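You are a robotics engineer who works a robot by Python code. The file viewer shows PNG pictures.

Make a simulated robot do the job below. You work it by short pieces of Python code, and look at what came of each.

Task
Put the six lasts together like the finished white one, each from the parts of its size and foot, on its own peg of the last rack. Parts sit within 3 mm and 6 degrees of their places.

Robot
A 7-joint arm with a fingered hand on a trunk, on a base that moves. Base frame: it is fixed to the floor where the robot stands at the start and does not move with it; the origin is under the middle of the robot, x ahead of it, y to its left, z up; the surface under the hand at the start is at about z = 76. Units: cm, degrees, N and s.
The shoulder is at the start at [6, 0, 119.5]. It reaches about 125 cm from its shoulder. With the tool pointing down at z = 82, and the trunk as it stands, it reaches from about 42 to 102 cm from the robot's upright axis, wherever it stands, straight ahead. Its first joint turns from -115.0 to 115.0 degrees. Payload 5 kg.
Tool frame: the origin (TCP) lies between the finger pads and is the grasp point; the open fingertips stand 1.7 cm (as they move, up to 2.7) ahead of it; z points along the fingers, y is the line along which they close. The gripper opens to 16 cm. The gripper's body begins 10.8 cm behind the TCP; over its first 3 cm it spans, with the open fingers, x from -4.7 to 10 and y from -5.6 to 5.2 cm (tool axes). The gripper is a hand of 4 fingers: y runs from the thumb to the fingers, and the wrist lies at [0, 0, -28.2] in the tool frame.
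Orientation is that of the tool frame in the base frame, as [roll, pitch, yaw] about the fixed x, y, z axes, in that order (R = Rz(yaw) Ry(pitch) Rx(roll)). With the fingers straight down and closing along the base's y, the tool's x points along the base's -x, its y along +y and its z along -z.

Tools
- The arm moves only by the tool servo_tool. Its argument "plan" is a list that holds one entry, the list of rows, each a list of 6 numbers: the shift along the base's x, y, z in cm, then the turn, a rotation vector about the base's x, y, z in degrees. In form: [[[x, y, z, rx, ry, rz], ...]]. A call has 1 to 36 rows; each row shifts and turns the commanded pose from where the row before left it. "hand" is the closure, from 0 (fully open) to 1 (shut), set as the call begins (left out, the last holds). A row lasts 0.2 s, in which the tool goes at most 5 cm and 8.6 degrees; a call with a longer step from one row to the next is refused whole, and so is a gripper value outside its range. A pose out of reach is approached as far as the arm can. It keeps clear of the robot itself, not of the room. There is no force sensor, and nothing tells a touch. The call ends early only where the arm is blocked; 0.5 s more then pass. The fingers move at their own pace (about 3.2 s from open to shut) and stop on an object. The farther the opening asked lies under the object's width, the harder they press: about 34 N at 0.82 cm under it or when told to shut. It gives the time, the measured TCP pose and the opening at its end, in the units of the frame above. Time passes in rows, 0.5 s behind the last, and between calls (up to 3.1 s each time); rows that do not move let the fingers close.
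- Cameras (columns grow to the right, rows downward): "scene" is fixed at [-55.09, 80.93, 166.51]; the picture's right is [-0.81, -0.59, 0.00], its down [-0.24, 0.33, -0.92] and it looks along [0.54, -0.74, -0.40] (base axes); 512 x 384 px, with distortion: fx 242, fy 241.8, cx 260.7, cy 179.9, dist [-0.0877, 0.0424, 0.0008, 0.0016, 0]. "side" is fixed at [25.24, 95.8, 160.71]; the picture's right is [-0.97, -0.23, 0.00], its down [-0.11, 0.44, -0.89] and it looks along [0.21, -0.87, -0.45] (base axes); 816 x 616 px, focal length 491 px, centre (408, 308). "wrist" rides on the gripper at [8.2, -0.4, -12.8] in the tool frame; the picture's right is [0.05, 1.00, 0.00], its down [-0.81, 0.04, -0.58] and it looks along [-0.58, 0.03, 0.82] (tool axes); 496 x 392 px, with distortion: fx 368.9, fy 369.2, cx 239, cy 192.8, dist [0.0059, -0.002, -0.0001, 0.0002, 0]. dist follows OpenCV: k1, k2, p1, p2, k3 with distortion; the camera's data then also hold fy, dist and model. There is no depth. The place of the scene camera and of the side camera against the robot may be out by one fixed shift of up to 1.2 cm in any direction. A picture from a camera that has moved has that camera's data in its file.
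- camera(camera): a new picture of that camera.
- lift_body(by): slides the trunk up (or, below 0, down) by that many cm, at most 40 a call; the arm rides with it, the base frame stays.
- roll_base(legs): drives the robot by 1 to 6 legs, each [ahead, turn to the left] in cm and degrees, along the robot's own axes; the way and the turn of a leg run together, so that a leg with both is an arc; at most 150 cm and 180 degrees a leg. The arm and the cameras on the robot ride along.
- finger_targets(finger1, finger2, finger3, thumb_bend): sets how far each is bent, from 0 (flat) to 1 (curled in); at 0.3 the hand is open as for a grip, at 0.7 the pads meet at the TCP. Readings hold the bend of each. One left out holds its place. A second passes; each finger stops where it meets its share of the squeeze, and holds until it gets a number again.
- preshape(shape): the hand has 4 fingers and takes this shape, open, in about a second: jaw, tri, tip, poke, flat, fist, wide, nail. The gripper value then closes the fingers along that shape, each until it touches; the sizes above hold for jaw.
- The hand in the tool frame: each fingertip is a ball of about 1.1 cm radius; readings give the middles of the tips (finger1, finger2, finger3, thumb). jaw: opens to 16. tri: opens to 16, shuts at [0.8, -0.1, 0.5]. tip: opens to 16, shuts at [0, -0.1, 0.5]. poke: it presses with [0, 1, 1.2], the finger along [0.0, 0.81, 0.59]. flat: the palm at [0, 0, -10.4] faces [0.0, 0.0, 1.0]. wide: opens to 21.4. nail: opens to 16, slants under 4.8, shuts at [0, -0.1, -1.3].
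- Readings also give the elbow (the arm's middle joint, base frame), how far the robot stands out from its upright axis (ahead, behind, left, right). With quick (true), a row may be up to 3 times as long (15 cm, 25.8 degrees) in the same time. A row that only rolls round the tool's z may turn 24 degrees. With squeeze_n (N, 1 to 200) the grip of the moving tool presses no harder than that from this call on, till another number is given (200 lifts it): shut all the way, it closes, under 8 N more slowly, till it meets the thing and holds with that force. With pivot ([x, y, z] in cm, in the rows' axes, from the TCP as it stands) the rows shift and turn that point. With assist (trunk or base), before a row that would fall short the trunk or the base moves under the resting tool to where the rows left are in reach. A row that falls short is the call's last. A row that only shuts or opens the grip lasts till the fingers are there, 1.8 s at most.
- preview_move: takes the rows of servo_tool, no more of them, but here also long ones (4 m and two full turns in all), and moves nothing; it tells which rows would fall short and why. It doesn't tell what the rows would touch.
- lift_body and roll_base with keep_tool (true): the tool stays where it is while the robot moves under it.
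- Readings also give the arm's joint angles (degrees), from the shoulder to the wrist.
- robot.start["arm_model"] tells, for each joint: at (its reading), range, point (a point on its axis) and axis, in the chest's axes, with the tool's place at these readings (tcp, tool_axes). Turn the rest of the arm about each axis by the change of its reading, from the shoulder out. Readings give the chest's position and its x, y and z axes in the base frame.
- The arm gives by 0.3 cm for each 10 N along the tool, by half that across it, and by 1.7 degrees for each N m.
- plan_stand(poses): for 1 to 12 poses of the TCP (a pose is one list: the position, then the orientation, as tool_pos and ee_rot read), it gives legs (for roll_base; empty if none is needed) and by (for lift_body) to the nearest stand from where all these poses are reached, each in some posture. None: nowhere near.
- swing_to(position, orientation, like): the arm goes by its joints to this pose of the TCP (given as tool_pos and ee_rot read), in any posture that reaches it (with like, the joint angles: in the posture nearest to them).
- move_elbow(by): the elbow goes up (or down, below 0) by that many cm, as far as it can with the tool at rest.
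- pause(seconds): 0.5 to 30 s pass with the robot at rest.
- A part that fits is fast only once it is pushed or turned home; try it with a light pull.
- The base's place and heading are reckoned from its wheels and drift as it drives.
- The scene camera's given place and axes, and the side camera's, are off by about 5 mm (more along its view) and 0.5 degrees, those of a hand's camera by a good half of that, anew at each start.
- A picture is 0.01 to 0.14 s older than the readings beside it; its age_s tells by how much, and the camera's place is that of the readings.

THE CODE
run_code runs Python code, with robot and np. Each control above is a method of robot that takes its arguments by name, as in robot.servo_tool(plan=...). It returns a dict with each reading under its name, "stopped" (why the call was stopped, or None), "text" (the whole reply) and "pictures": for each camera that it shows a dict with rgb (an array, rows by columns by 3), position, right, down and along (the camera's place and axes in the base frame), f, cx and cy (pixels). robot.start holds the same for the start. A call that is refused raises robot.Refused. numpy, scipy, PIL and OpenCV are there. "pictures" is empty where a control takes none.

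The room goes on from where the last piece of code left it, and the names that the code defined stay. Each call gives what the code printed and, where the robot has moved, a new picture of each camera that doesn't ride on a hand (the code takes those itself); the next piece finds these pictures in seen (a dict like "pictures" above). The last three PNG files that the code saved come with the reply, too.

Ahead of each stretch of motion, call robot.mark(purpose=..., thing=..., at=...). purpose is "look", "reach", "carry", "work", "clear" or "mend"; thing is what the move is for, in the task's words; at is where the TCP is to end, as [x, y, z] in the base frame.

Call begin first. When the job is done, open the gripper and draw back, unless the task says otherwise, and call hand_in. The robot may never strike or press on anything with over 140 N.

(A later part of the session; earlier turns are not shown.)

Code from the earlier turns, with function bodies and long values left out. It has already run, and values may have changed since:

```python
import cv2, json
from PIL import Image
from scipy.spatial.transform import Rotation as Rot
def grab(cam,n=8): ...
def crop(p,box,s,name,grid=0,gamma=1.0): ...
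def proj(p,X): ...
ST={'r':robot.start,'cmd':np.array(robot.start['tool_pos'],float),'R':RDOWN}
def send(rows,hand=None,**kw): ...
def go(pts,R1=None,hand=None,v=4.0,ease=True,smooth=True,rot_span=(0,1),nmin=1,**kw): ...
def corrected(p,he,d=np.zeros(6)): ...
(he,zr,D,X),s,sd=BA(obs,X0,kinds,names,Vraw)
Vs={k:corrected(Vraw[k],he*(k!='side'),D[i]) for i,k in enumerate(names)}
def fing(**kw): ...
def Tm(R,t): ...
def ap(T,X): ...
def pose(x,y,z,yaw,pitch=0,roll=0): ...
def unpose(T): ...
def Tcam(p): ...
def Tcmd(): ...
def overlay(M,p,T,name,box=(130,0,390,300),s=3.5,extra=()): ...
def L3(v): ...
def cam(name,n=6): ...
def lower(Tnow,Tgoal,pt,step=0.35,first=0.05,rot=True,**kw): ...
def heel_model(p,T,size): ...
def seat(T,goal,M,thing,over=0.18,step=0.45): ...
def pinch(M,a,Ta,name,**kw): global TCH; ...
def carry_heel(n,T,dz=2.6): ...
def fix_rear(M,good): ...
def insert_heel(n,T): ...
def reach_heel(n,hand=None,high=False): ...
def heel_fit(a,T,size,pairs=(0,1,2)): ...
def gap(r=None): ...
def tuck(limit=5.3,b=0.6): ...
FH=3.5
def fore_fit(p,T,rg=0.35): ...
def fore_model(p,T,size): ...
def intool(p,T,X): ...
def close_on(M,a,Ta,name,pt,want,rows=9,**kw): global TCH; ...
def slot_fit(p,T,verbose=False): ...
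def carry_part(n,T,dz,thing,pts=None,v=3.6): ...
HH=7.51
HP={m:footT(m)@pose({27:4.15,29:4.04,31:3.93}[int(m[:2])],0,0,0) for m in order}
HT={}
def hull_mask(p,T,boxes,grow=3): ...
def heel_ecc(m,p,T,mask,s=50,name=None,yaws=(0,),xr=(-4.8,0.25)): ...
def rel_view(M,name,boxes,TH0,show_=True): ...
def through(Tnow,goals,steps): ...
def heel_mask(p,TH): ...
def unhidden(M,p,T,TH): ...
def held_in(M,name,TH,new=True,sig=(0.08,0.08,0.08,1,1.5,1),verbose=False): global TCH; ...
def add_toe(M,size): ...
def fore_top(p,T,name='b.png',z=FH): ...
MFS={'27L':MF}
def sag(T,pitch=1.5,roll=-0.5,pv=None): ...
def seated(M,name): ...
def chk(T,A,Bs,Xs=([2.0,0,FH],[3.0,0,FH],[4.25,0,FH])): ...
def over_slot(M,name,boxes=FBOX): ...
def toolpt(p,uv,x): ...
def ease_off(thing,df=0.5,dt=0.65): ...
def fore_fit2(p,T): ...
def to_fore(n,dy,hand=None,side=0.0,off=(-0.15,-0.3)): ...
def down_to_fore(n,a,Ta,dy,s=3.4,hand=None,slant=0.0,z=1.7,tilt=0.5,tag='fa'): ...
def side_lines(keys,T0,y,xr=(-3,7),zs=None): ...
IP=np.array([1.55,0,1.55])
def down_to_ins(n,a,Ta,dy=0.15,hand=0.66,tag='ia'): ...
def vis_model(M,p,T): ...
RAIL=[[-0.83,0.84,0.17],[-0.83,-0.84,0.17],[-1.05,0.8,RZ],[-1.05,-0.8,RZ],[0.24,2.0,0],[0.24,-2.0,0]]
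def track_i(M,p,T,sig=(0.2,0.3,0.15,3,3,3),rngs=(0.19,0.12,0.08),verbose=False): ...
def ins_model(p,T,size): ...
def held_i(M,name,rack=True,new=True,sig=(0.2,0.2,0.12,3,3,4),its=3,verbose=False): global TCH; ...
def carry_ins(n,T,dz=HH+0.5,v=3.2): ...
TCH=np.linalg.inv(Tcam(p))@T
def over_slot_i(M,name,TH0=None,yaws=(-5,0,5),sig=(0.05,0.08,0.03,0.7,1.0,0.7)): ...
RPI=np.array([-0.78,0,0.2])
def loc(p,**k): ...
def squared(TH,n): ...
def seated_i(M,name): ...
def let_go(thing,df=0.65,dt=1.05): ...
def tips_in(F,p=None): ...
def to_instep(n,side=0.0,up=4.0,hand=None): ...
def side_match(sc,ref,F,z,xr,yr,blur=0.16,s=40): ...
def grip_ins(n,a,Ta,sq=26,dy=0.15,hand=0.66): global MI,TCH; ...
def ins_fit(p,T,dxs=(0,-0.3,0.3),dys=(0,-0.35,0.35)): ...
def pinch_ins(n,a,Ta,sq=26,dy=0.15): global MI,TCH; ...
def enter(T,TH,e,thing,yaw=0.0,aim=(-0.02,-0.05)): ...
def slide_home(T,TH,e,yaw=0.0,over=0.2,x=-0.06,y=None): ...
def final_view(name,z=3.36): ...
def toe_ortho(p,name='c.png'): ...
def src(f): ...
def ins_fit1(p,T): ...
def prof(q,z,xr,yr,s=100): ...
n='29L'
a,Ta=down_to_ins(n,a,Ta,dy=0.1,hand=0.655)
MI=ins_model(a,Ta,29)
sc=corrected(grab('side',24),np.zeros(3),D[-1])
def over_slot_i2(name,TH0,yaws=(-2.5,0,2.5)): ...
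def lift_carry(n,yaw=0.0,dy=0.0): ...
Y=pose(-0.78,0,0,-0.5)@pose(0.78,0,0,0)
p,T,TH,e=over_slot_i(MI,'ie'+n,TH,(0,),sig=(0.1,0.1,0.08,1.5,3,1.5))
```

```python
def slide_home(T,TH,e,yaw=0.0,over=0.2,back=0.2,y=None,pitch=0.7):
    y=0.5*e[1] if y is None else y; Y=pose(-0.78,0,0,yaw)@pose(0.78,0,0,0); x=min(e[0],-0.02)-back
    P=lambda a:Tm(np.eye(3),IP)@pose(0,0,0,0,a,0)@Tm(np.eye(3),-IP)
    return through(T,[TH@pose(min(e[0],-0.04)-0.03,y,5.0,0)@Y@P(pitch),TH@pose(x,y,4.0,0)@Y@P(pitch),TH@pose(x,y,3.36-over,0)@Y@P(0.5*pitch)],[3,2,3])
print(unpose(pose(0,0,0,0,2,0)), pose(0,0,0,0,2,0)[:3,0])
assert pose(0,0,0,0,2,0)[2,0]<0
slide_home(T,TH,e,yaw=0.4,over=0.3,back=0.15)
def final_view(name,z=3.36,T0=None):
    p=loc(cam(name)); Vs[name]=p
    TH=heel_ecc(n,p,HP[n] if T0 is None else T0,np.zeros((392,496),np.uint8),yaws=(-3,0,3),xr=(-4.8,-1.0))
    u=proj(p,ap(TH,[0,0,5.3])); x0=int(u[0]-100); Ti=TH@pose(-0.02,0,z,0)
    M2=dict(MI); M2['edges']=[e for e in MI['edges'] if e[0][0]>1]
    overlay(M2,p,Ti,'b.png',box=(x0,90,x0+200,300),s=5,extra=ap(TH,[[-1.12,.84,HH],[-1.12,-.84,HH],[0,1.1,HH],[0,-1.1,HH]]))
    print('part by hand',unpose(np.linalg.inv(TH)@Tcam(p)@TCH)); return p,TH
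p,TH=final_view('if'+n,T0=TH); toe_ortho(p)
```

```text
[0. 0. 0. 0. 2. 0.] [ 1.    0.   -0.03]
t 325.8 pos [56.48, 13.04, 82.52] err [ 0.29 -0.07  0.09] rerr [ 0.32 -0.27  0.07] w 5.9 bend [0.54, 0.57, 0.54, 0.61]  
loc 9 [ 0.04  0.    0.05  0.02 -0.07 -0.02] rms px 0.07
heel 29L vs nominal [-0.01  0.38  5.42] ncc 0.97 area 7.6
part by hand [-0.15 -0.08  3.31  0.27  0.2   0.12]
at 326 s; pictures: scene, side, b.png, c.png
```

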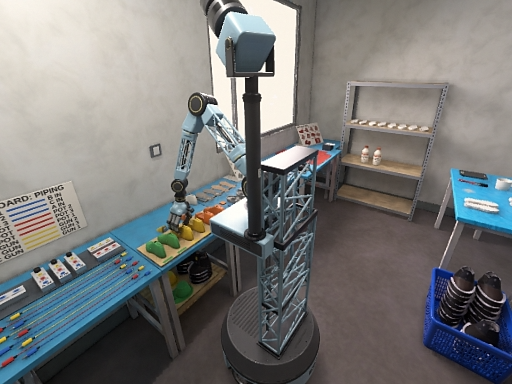

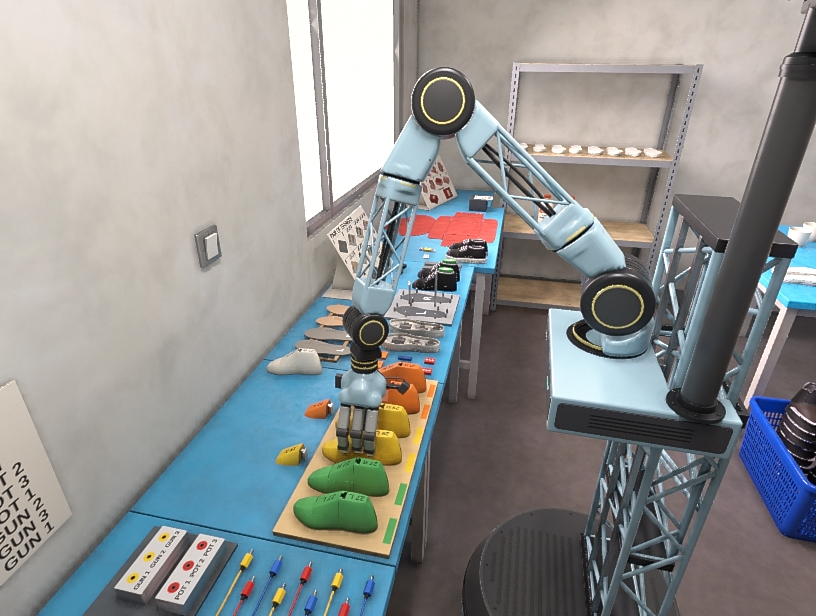

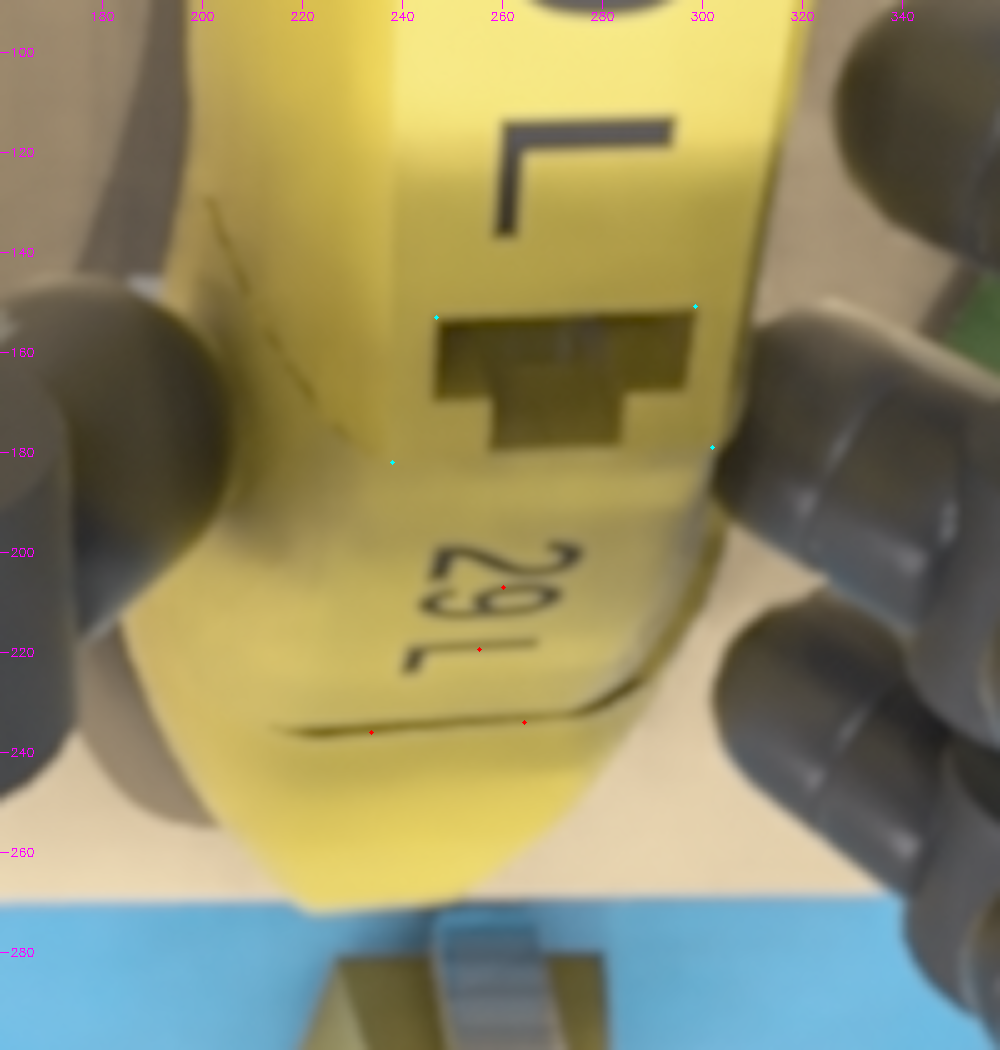

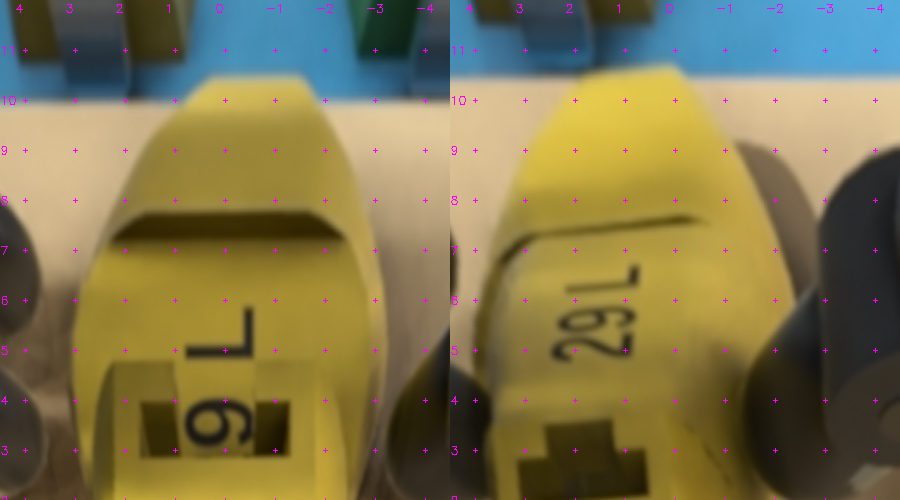

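```python
def turn_on_peg(TH,deg,dz=0.0,dx=0.0,k=6):
    C=TH@pose(-4.15,0,0,0); rows=[]; Tc=Tcmd(); T0=Tc.copy()
    for i,f in enumerate(0.5-0.5*np.cos(np.pi*np.arange(1,k+1)/k)):
        u=min(1,(i+1)/1.5); G=C@pose(dx*u,0,dz*u,deg*f)@np.linalg.inv(C)@T0
        rows.append(list(np.r_[G[:3,3]-Tc[:3,3],(Rot.from_matrix(G[:3,:3])*Rot.from_matrix(Tc[:3,:3]).inv()).as_rotvec(degrees=True)])); Tc=G
    robot.mark(purpose='mend',thing='last '+n[:2]+' '+n[2],at=L3(Tc[:3,3]))
    return send(rows)
turn_on_peg(TH,-6.4,dz=0.18,dx=0.1)
p,TH=final_view('ig'+n); toe_ortho(p)
```

```text
t 327.4 pos [56.4, 12.52, 82.61] err [ 0.14 -0.01  0.  ] rerr [ 0.2  -0.1   0.27] w 5.89 bend [0.54, 0.57, 0.54, 0.61]  
loc 7 [-0.01  0.04 -0.02  0.05  0.02 -0.  ] rms px 0.04
heel 29L vs nominal [0.11 0.05 0.85] ncc 0.98 area 7.6
part by hand [-0.14 -0.09  3.4  -1.44  0.52 -0.12]
at 327 s; pictures: scene, side, b.png, c.png
```

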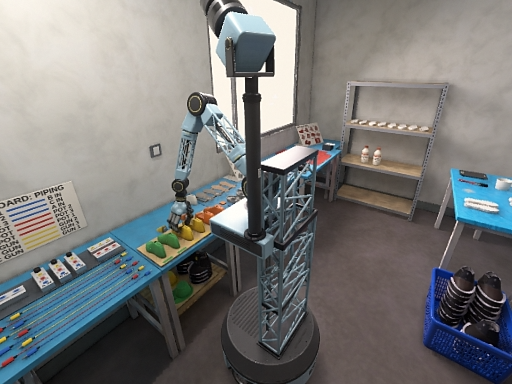

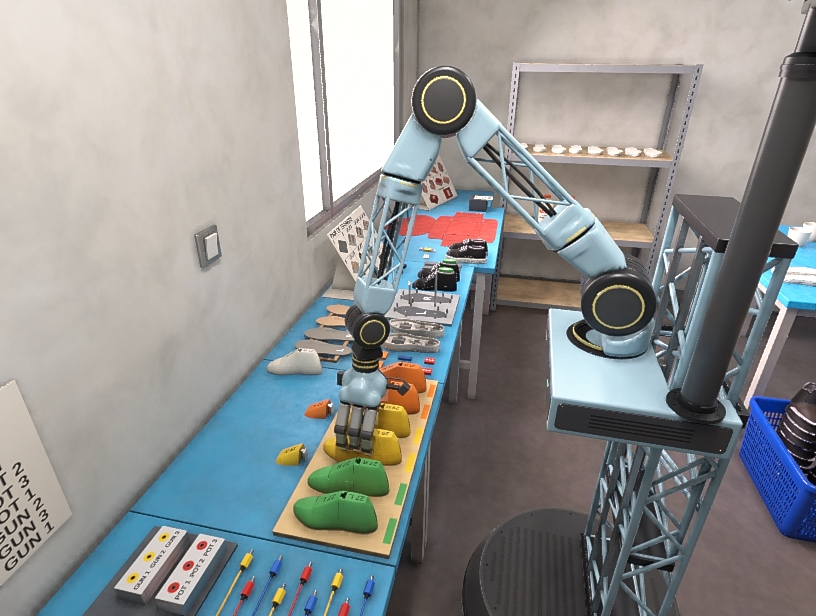

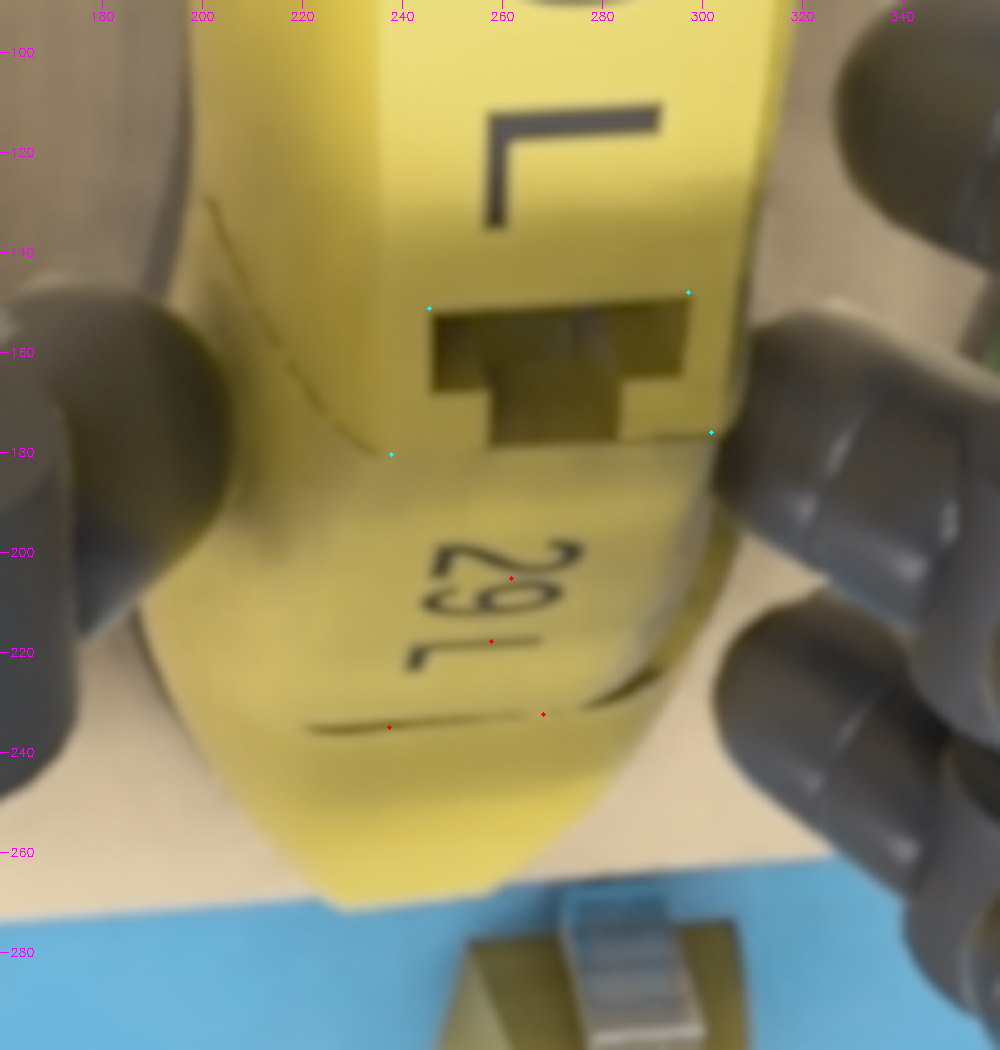

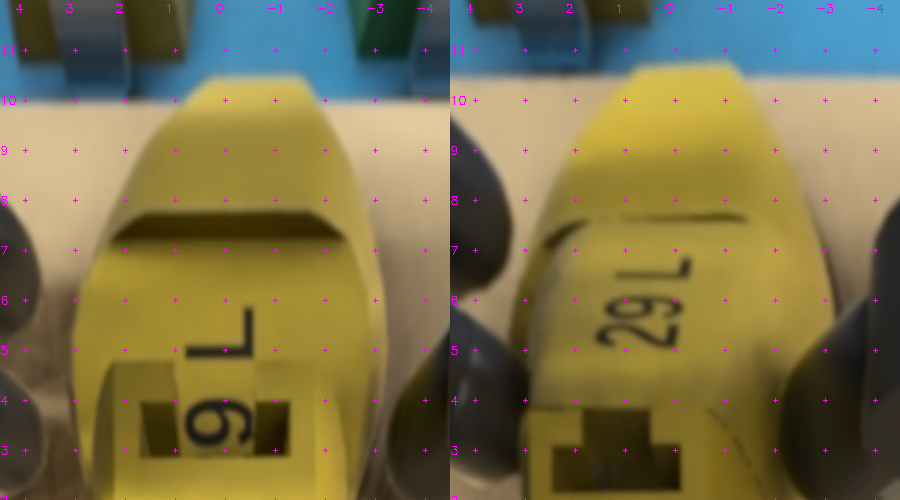

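```python
def arc_on_peg(TH,steps):
    C=TH@pose(-4.15,0,0,0); rows=[]; Tc=Tcmd(); T0=Tc.copy()
    for (deg,dx,dz) in steps:
        G=C@pose(dx,0,dz,deg)@np.linalg.inv(C)@T0
        rows.append(list(np.r_[G[:3,3]-Tc[:3,3],(Rot.from_matrix(G[:3,:3])*Rot.from_matrix(Tc[:3,:3]).inv()).as_rotvec(degrees=True)])); Tc=G
    robot.mark(purpose='mend',thing='last '+n[:2]+' '+n[2],at=L3(Tc[:3,3]))
    return send(rows)
arc_on_peg(TH,[(-0.9,-0.03,0),(-1.7,-0.06,0),(-1.7,-0.08,0),(-0.8,-0.12,0),(0.1,-0.12,-0.03)])
p,TH=final_view('ih'+n); toe_ortho(p)
```

```text
t 328.7 pos [56.44, 12.43, 82.58] err [ 0.3 -0.1  0. ] rerr [ 0.2  -0.1   0.17] w 5.89 bend [0.54, 0.57, 0.54, 0.61]  
loc 5 [ 0.02  0.    0.03  0.01 -0.04 -0.01] rms px 0.04
heel 29L vs nominal [ 0.08 -0.12 -0.57] ncc 0.98 area 7.6
part by hand [-0.17 -0.08  3.4   0.09  0.47 -0.04]
at 329 s; pictures: scene, side, b.png, c.png
```

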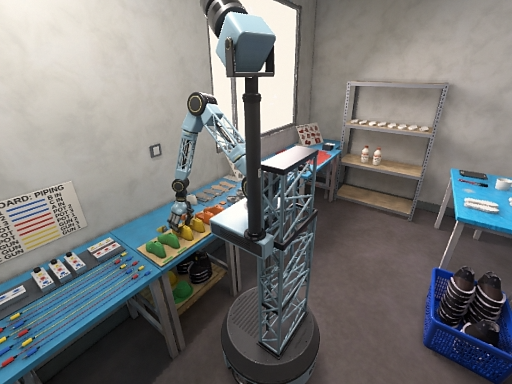

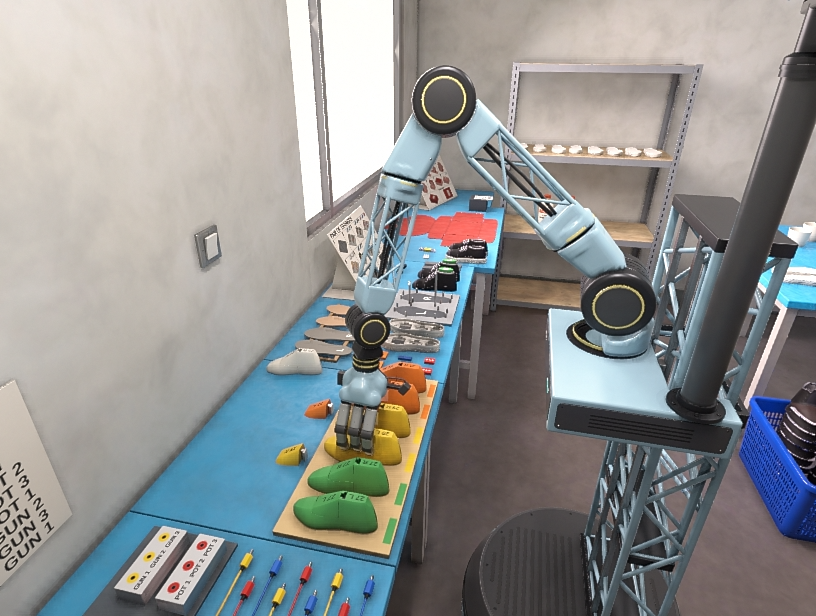

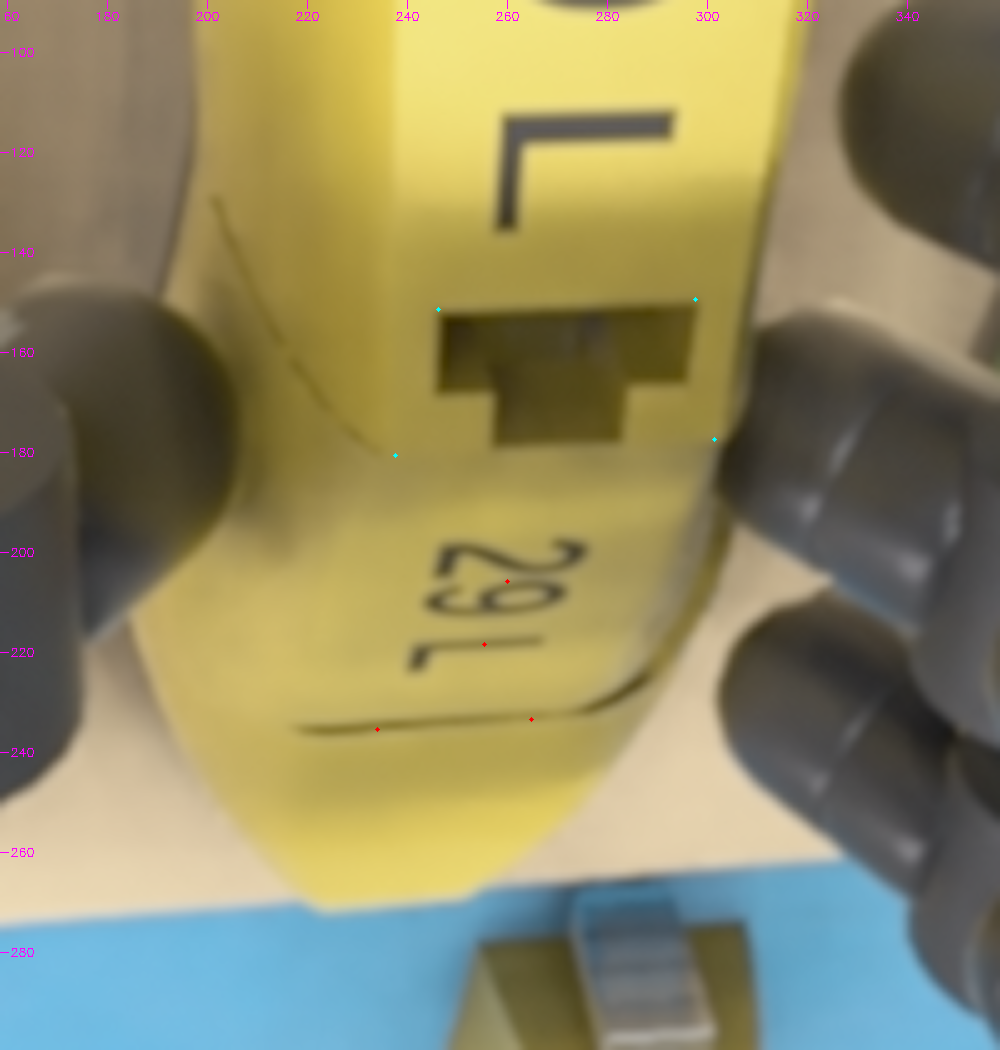

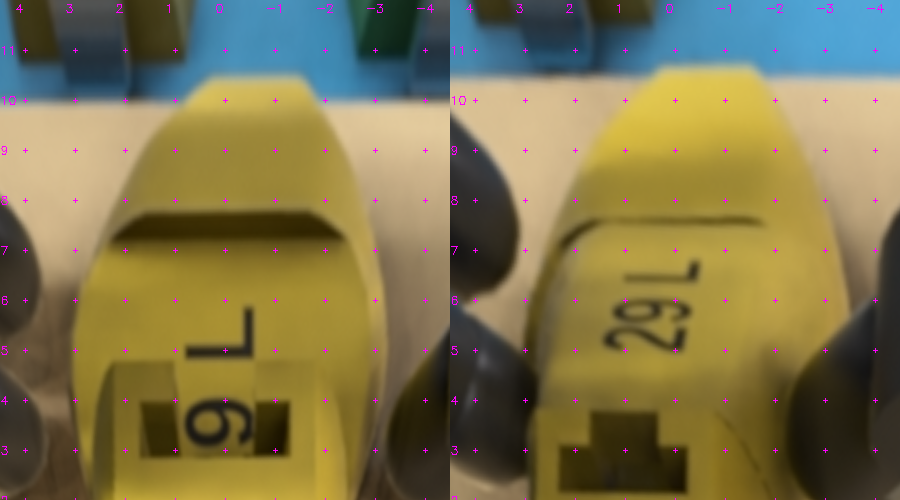

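```python
let_go('instep 29 L',0.7,1.1)
p,TH=final_view('relI'+n); toe_ortho(p); print(tips_in(HP[n],p))
```

```text
t 329.7 pos [56.32, 12.47, 82.52] rot [173.8, 1.4, 178.9] w 6.96 bend [0.54, 0.53, 0.54, 0.58] tips [[3.01, 4.22, 0.61], [-0.01, 4.52, 0.6], [-2.92, 4.27, 0.57], [-0.01, -3.67, 0.37]] 
loc 5 [ 0.03 -0.    0.04 -0.02 -0.06  0.02] rms px 0.08
heel 29L vs nominal [ 0.02  0.01 -0.58] ncc 0.98 area 7.6
part by hand [-0.24 -0.05  3.3   0.31  0.55 -0.14]
[[-1.55  3.73  4.86]
 [ 1.48  3.91  4.98]
 [ 4.37  3.54  5.05]
 [ 1.16 -4.25  4.31]]
at 330 s; pictures: scene, side, b.png, c.png
```

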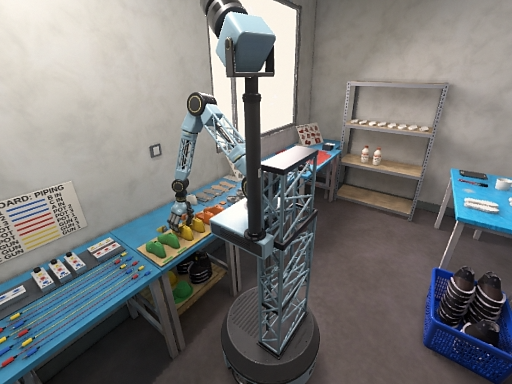

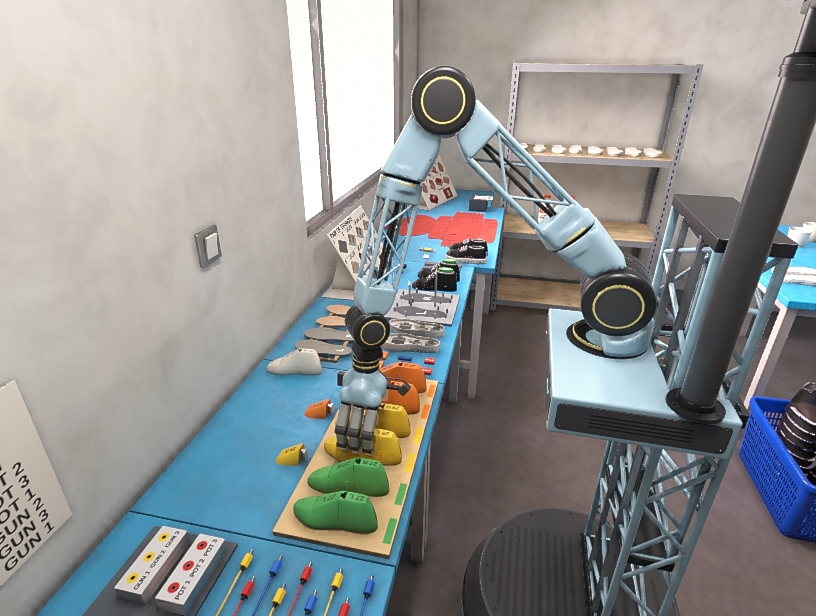

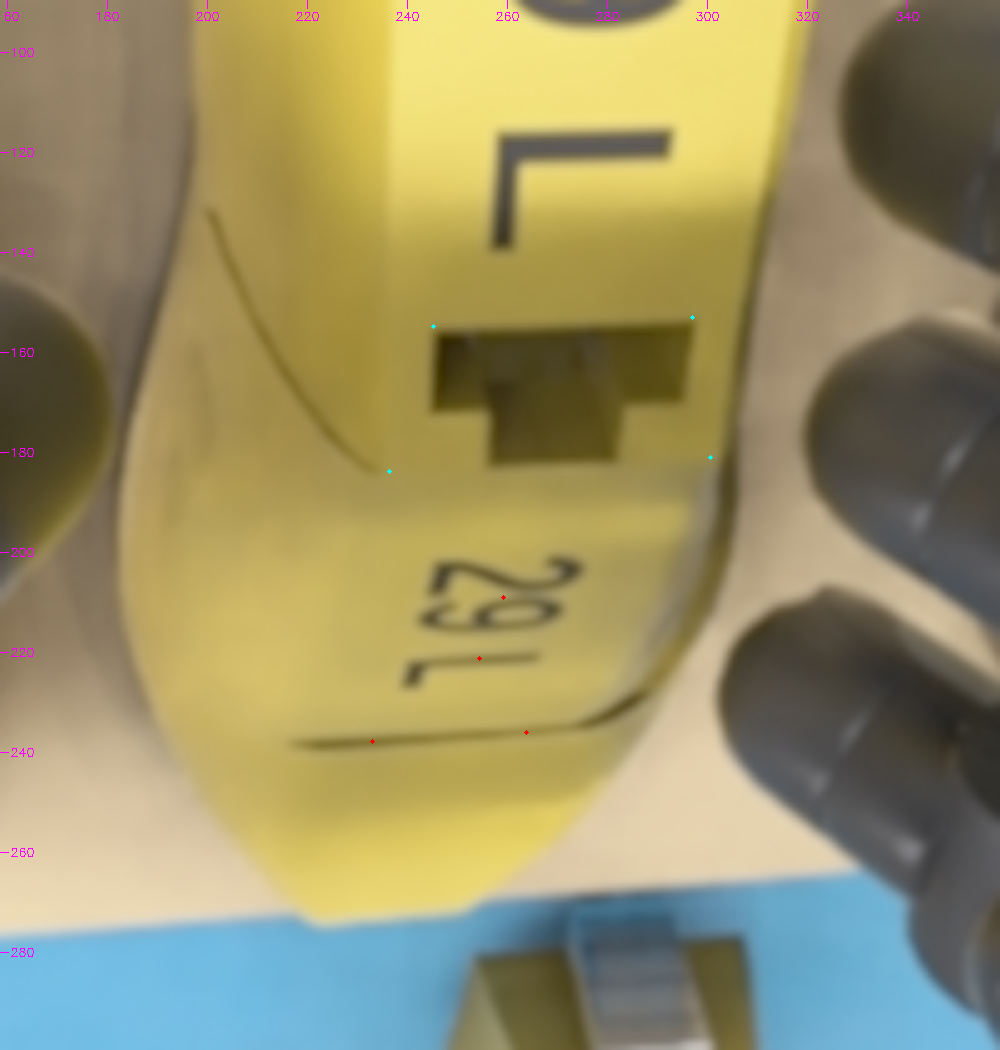

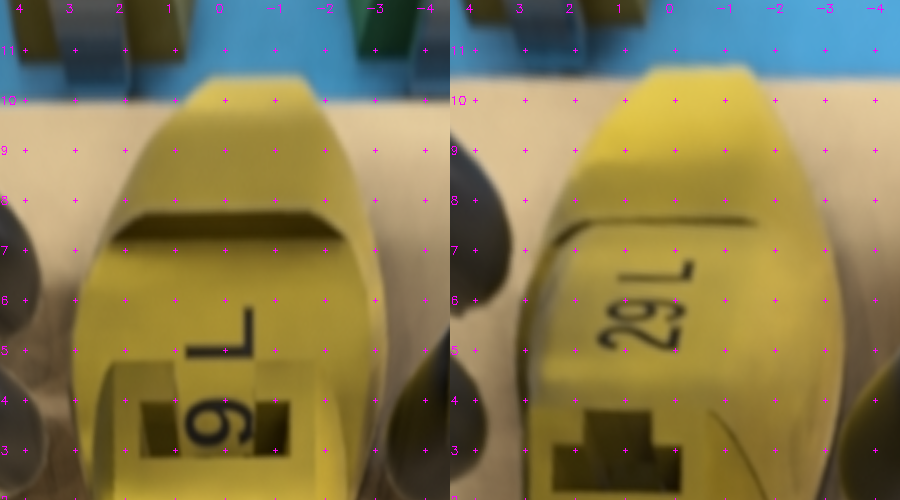

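```python
n='29R'
a,Ta=to_instep(n,side=0.25)
def rail_view(a,Ta,box=(130,30,400,260),s=3.5):
    im=crop(a,box,s,'a.png',20,0.7)
    for X in ap(Ta,RAIL):
        u=proj(a,X); cv2.circle(im,(int((u[0]-box[0]+.5)*s),int((u[1]-box[1]+.5)*s)),2,(0,255,255),-1)
    Image.fromarray(im).save('a.png')
rail_view(a,Ta)
```

```text
t 332.0 pos [72.31, 17.01, 82.23] err [ 0.32  0.03 -0.24] rerr [ 0.1   0.2  -0.07] w 6.94 bend [0.54, 0.53, 0.54, 0.58]  
[[3.01, 4.22, 0.61], [-0.01, 4.52, 0.6], [-2.92, 4.27, 0.57], [-0.04, -3.6, 0.42]]
instep [70.54 16.81 75.92  1.15  0.    0.  ] rail width 1.585 bottom edge 0.24 2
[ 0.2  -0.24  4.84]
at 332 s; pictures: scene, side, a.png
```

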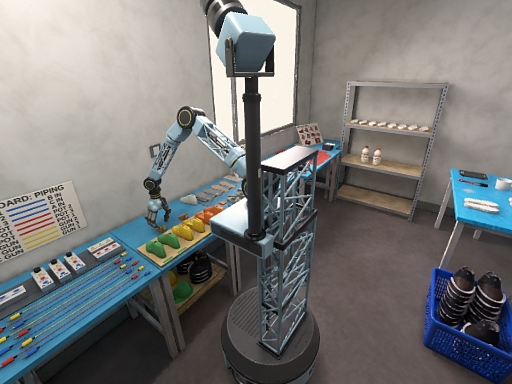

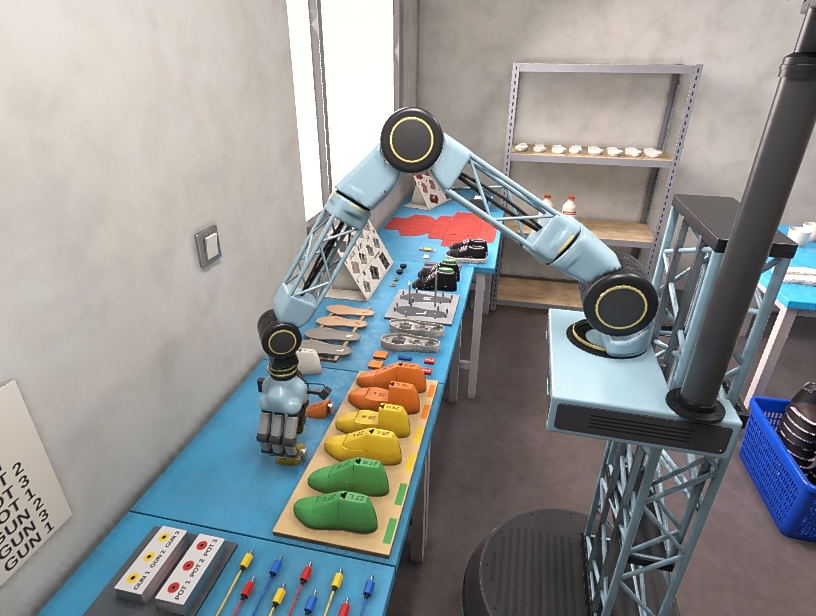

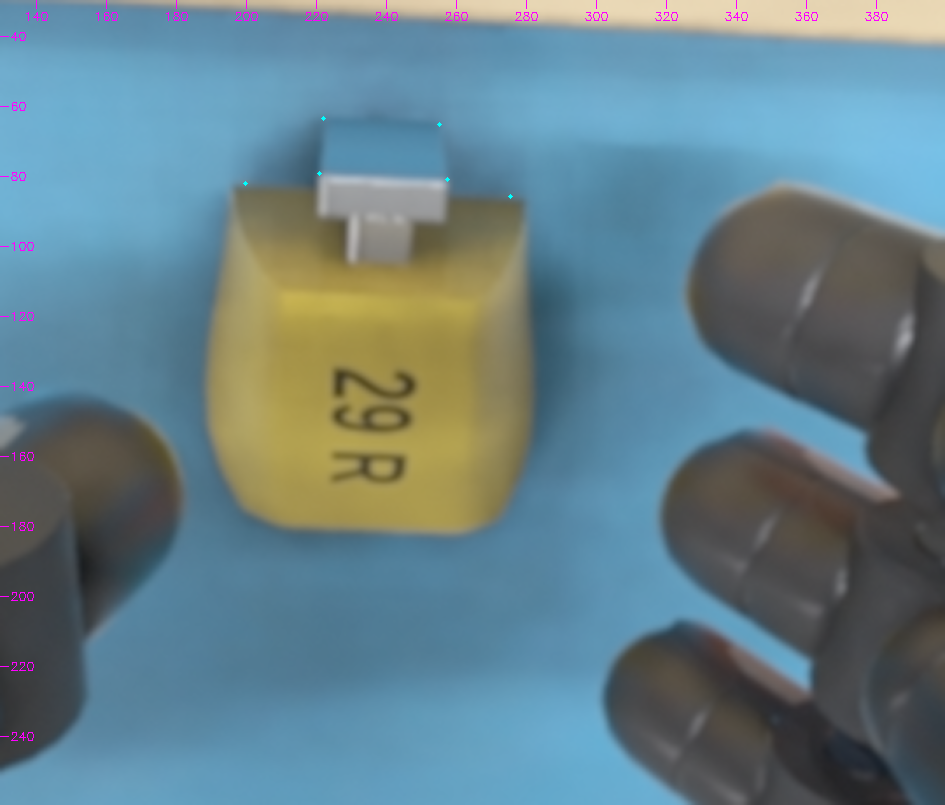

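```python
a,Ta=down_to_ins(n,a,Ta,dy=0.15,hand=0.64)
MI=ins_model(a,Ta,29); overlay(MI,a,Ta,'a.png',box=(130,60,360,290),s=4,extra=ap(Ta,RAIL));
```

```text
[-0.1  -0.07 -4.4 ]
t 333.7 pos [72.22, 16.86, 77.78] err [ 0.33 -0.05 -0.29] rerr [ 0.2   0.1  -0.05] w 5.77 bend [0.55, 0.56, 0.56, 0.56]  
[[2.97, 3.99, 0.59], [0.02, 3.93, 0.6], [-3.02, 3.87, 0.6], [-0.03, -4.11, 0.45]]
instep [70.5  16.79 75.92  1.37  0.    0.  ] rail width 1.585 bottom edge 0.26 2
in tool [0.1  0.   0.25]
at 334 s; pictures: scene, side, a.png
```

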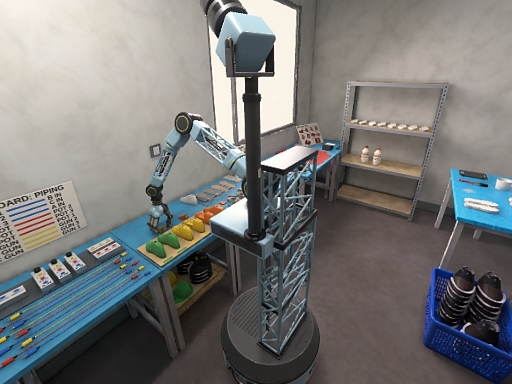

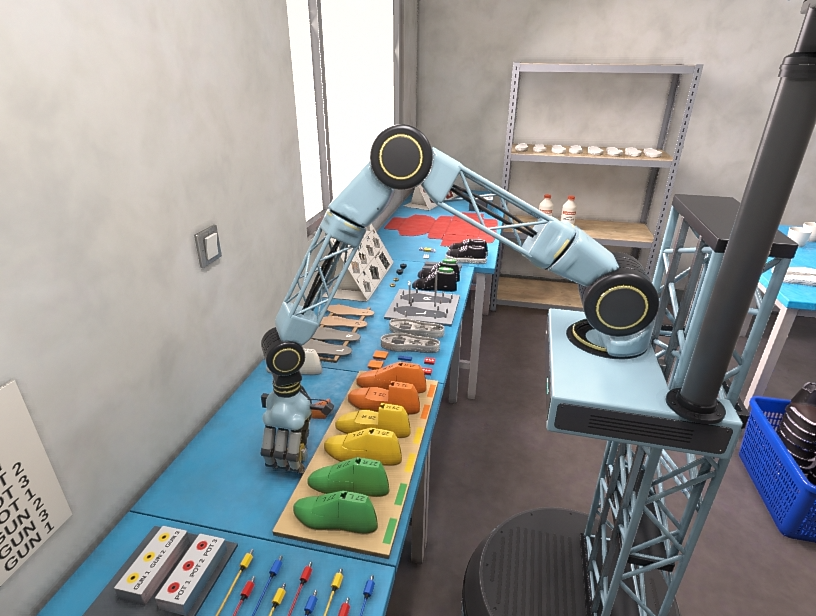

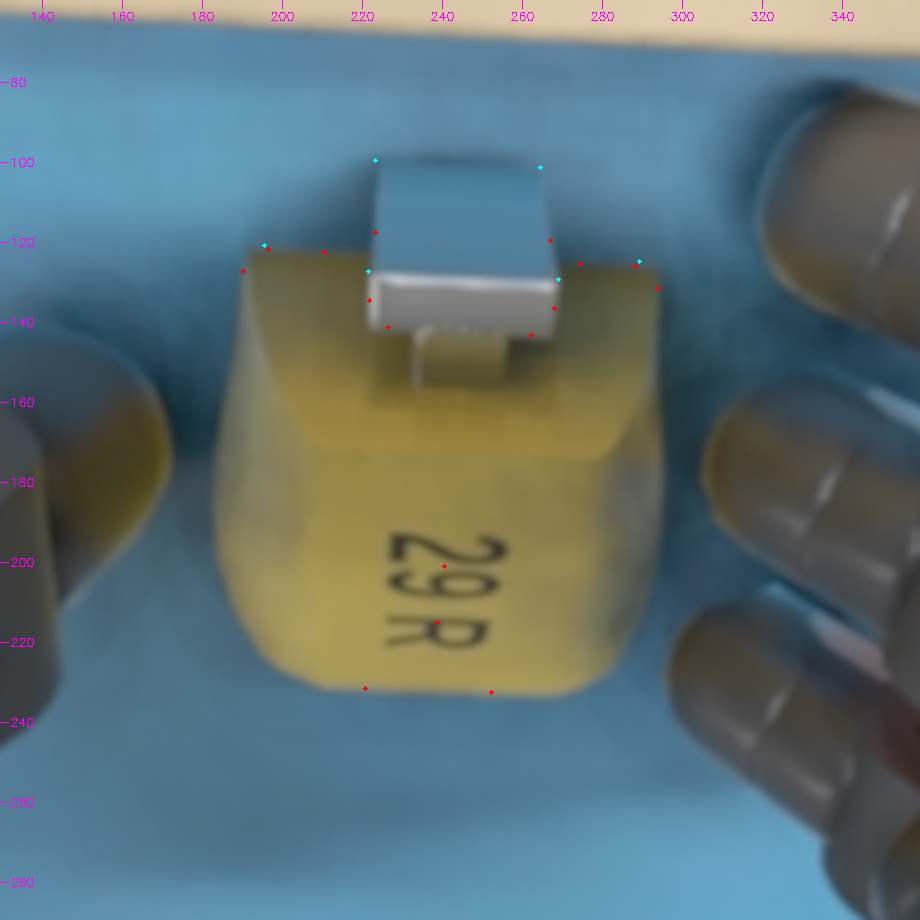

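```python
p,T=pinch_ins(n,a,Ta,dy=0.15)
```

```text
[0.1  0.   0.25]
t 336.4 pos [72.24, 16.84, 77.82] err [ 0.35 -0.07 -0.25] rerr [ 0.2   0.   -0.15] w 3.44 bend [0.68, 0.6, 0.62, 0.6]  
[[2.95, 1.49, 0.6], [0.02, 3.02, 0.69], [-2.99, 2.79, 0.58], [0.03, -3.2, 0.33]]
part [70.56 16.6  75.89  1.49 -0.03 -0.75] in-hand change [ 0.04 -0.15 -0.06] [ 0.18  0.08 -0.76] (2, 0.4)
t 337.3 pos [72.14, 16.81, 77.93] rot [179.7, 0.5, -179.0] w 5.07 bend [0.59, 0.57, 0.54, 0.62] tips [[2.99, 3.3, 0.5], [0.0, 3.6, 0.69], [-3.03, 4.25, 0.61], [-0.04, -2.43, 0.13]] 
part [70.53 17.1  76.18  2.16 -0.34 -4.63] in-hand change [-0.07  0.08  0.17] [ 0.7  -0.43 -1.15] (2, 0.33)
at 337 s; pictures: scene, side, a.png, b.png
```

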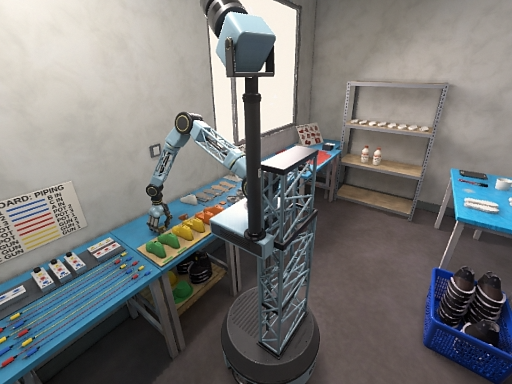

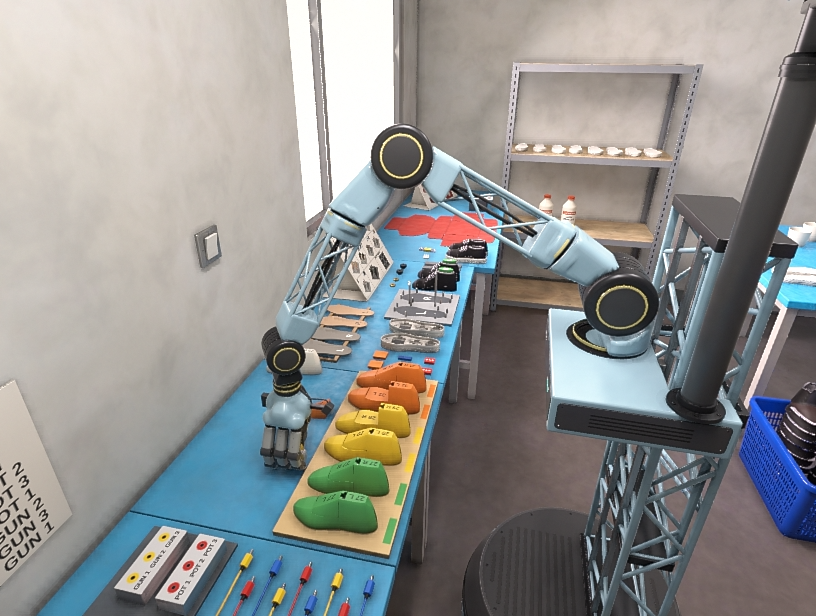

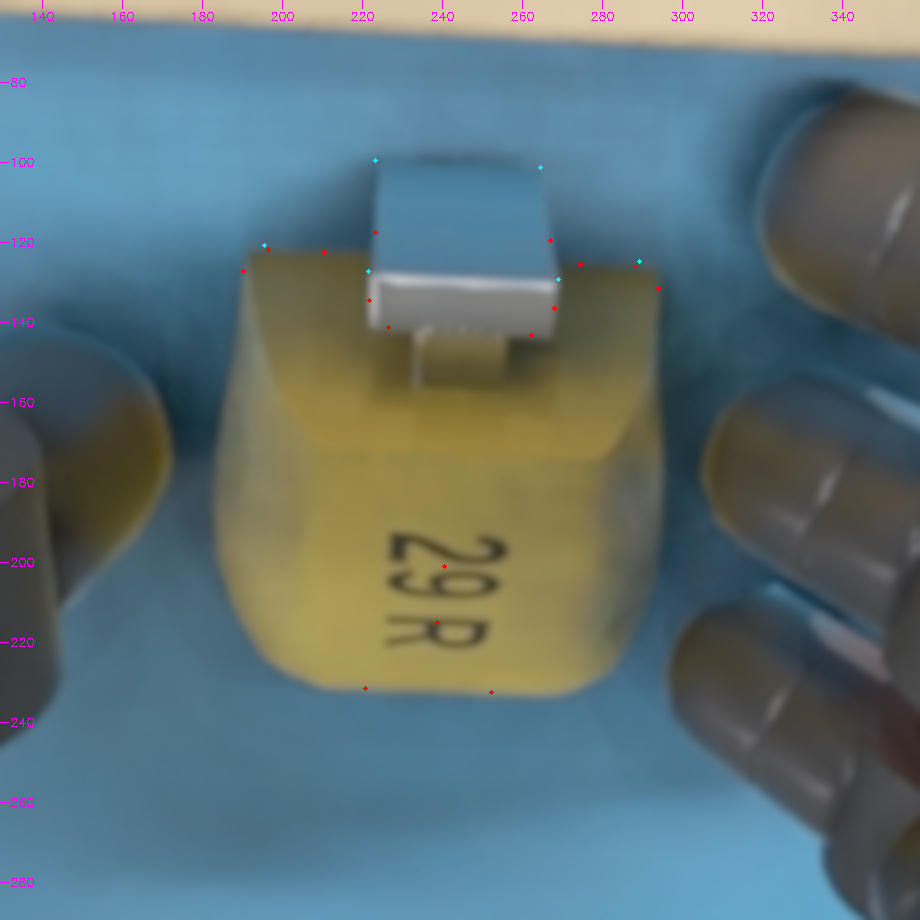

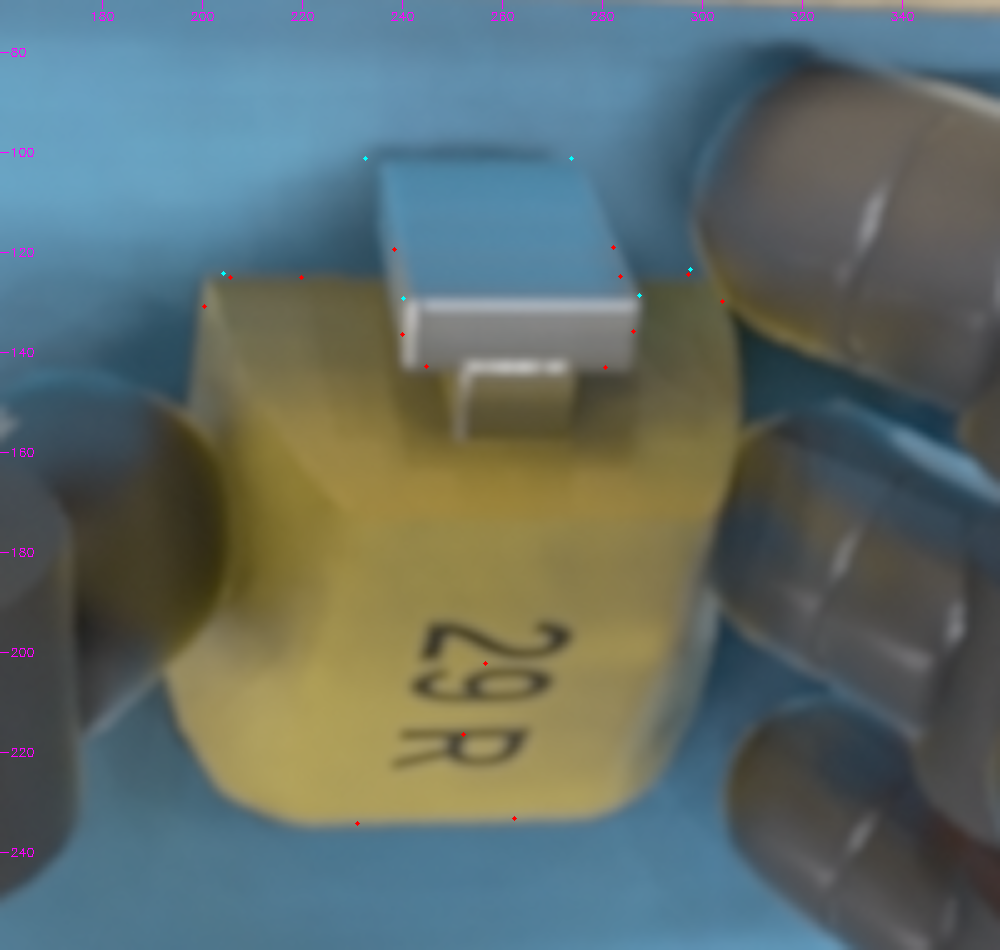

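```python
p,T,TH,e=lift_carry(n,yaw=0.0,dy=-0.03)
toe_ortho(p)
```

```text
t 338.5 pos [72.22, 16.98, 80.86] err [ 0.33  0.07 -0.01] rerr [ 0.2   0.   -0.15] w 5.47 bend [0.56, 0.57, 0.54, 0.62]  
[[3.02, 3.82, 0.57], [0.03, 3.74, 0.69], [-2.98, 4.22, 0.67], [-0.04, -2.43, 0.13]]
part [70.59 17.34 78.95  2.07  0.18 -5.61] in-hand change [-0.01  0.09 -0.02] [-0.07  0.53 -0.86] (2, 0.27)
tips on the part [[-1.26  3.28  1.47]
 [ 4.74  3.58  1.47]]
t 339.6 pos [72.22, 16.98, 80.81] rot [179.8, 0.4, -179.0] w 5.88 bend [0.54, 0.57, 0.54, 0.62] tips [[2.98, 4.25, 0.58], [0.03, 3.74, 0.69], [-2.98, 4.22, 0.67], [-0.04, -2.43, 0.13]] 
part [70.59 17.32 78.89  2.06  0.23 -5.63] in-hand change [ 0.    0.   -0.01] [-0.01  0.01 -0.02] (2, 0.26)
t 342.3 pos [56.56, 3.11, 87.03] err [ 0.06  0.13 -0.19] rerr [ 0.07 -0.26  0.3 ] w 5.88 bend [0.54, 0.57, 0.54, 0.62]  
[[3.0, 4.32, 0.67], [0.03, 3.74, 0.69], [-2.98, 4.22, 0.67], [-0.04, -2.43, 0.13]]
loc: few 3
part [54.94  3.63 85.24  1.28  0.1  -0.18] in-hand change [0.01 0.01 0.01] [-0.13  0.3  -0.05] (2, 0.45)
heel 29R vs nominal [ 0.01 -0.06  0.64] ncc 0.97 area 7.1
rel [-0.22  0.06  7.86 -0.54  0.1  -0.18] rail foot [-1.    0.07  8.06]
at 342 s; pictures: scene, side, b.png, c.png
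```

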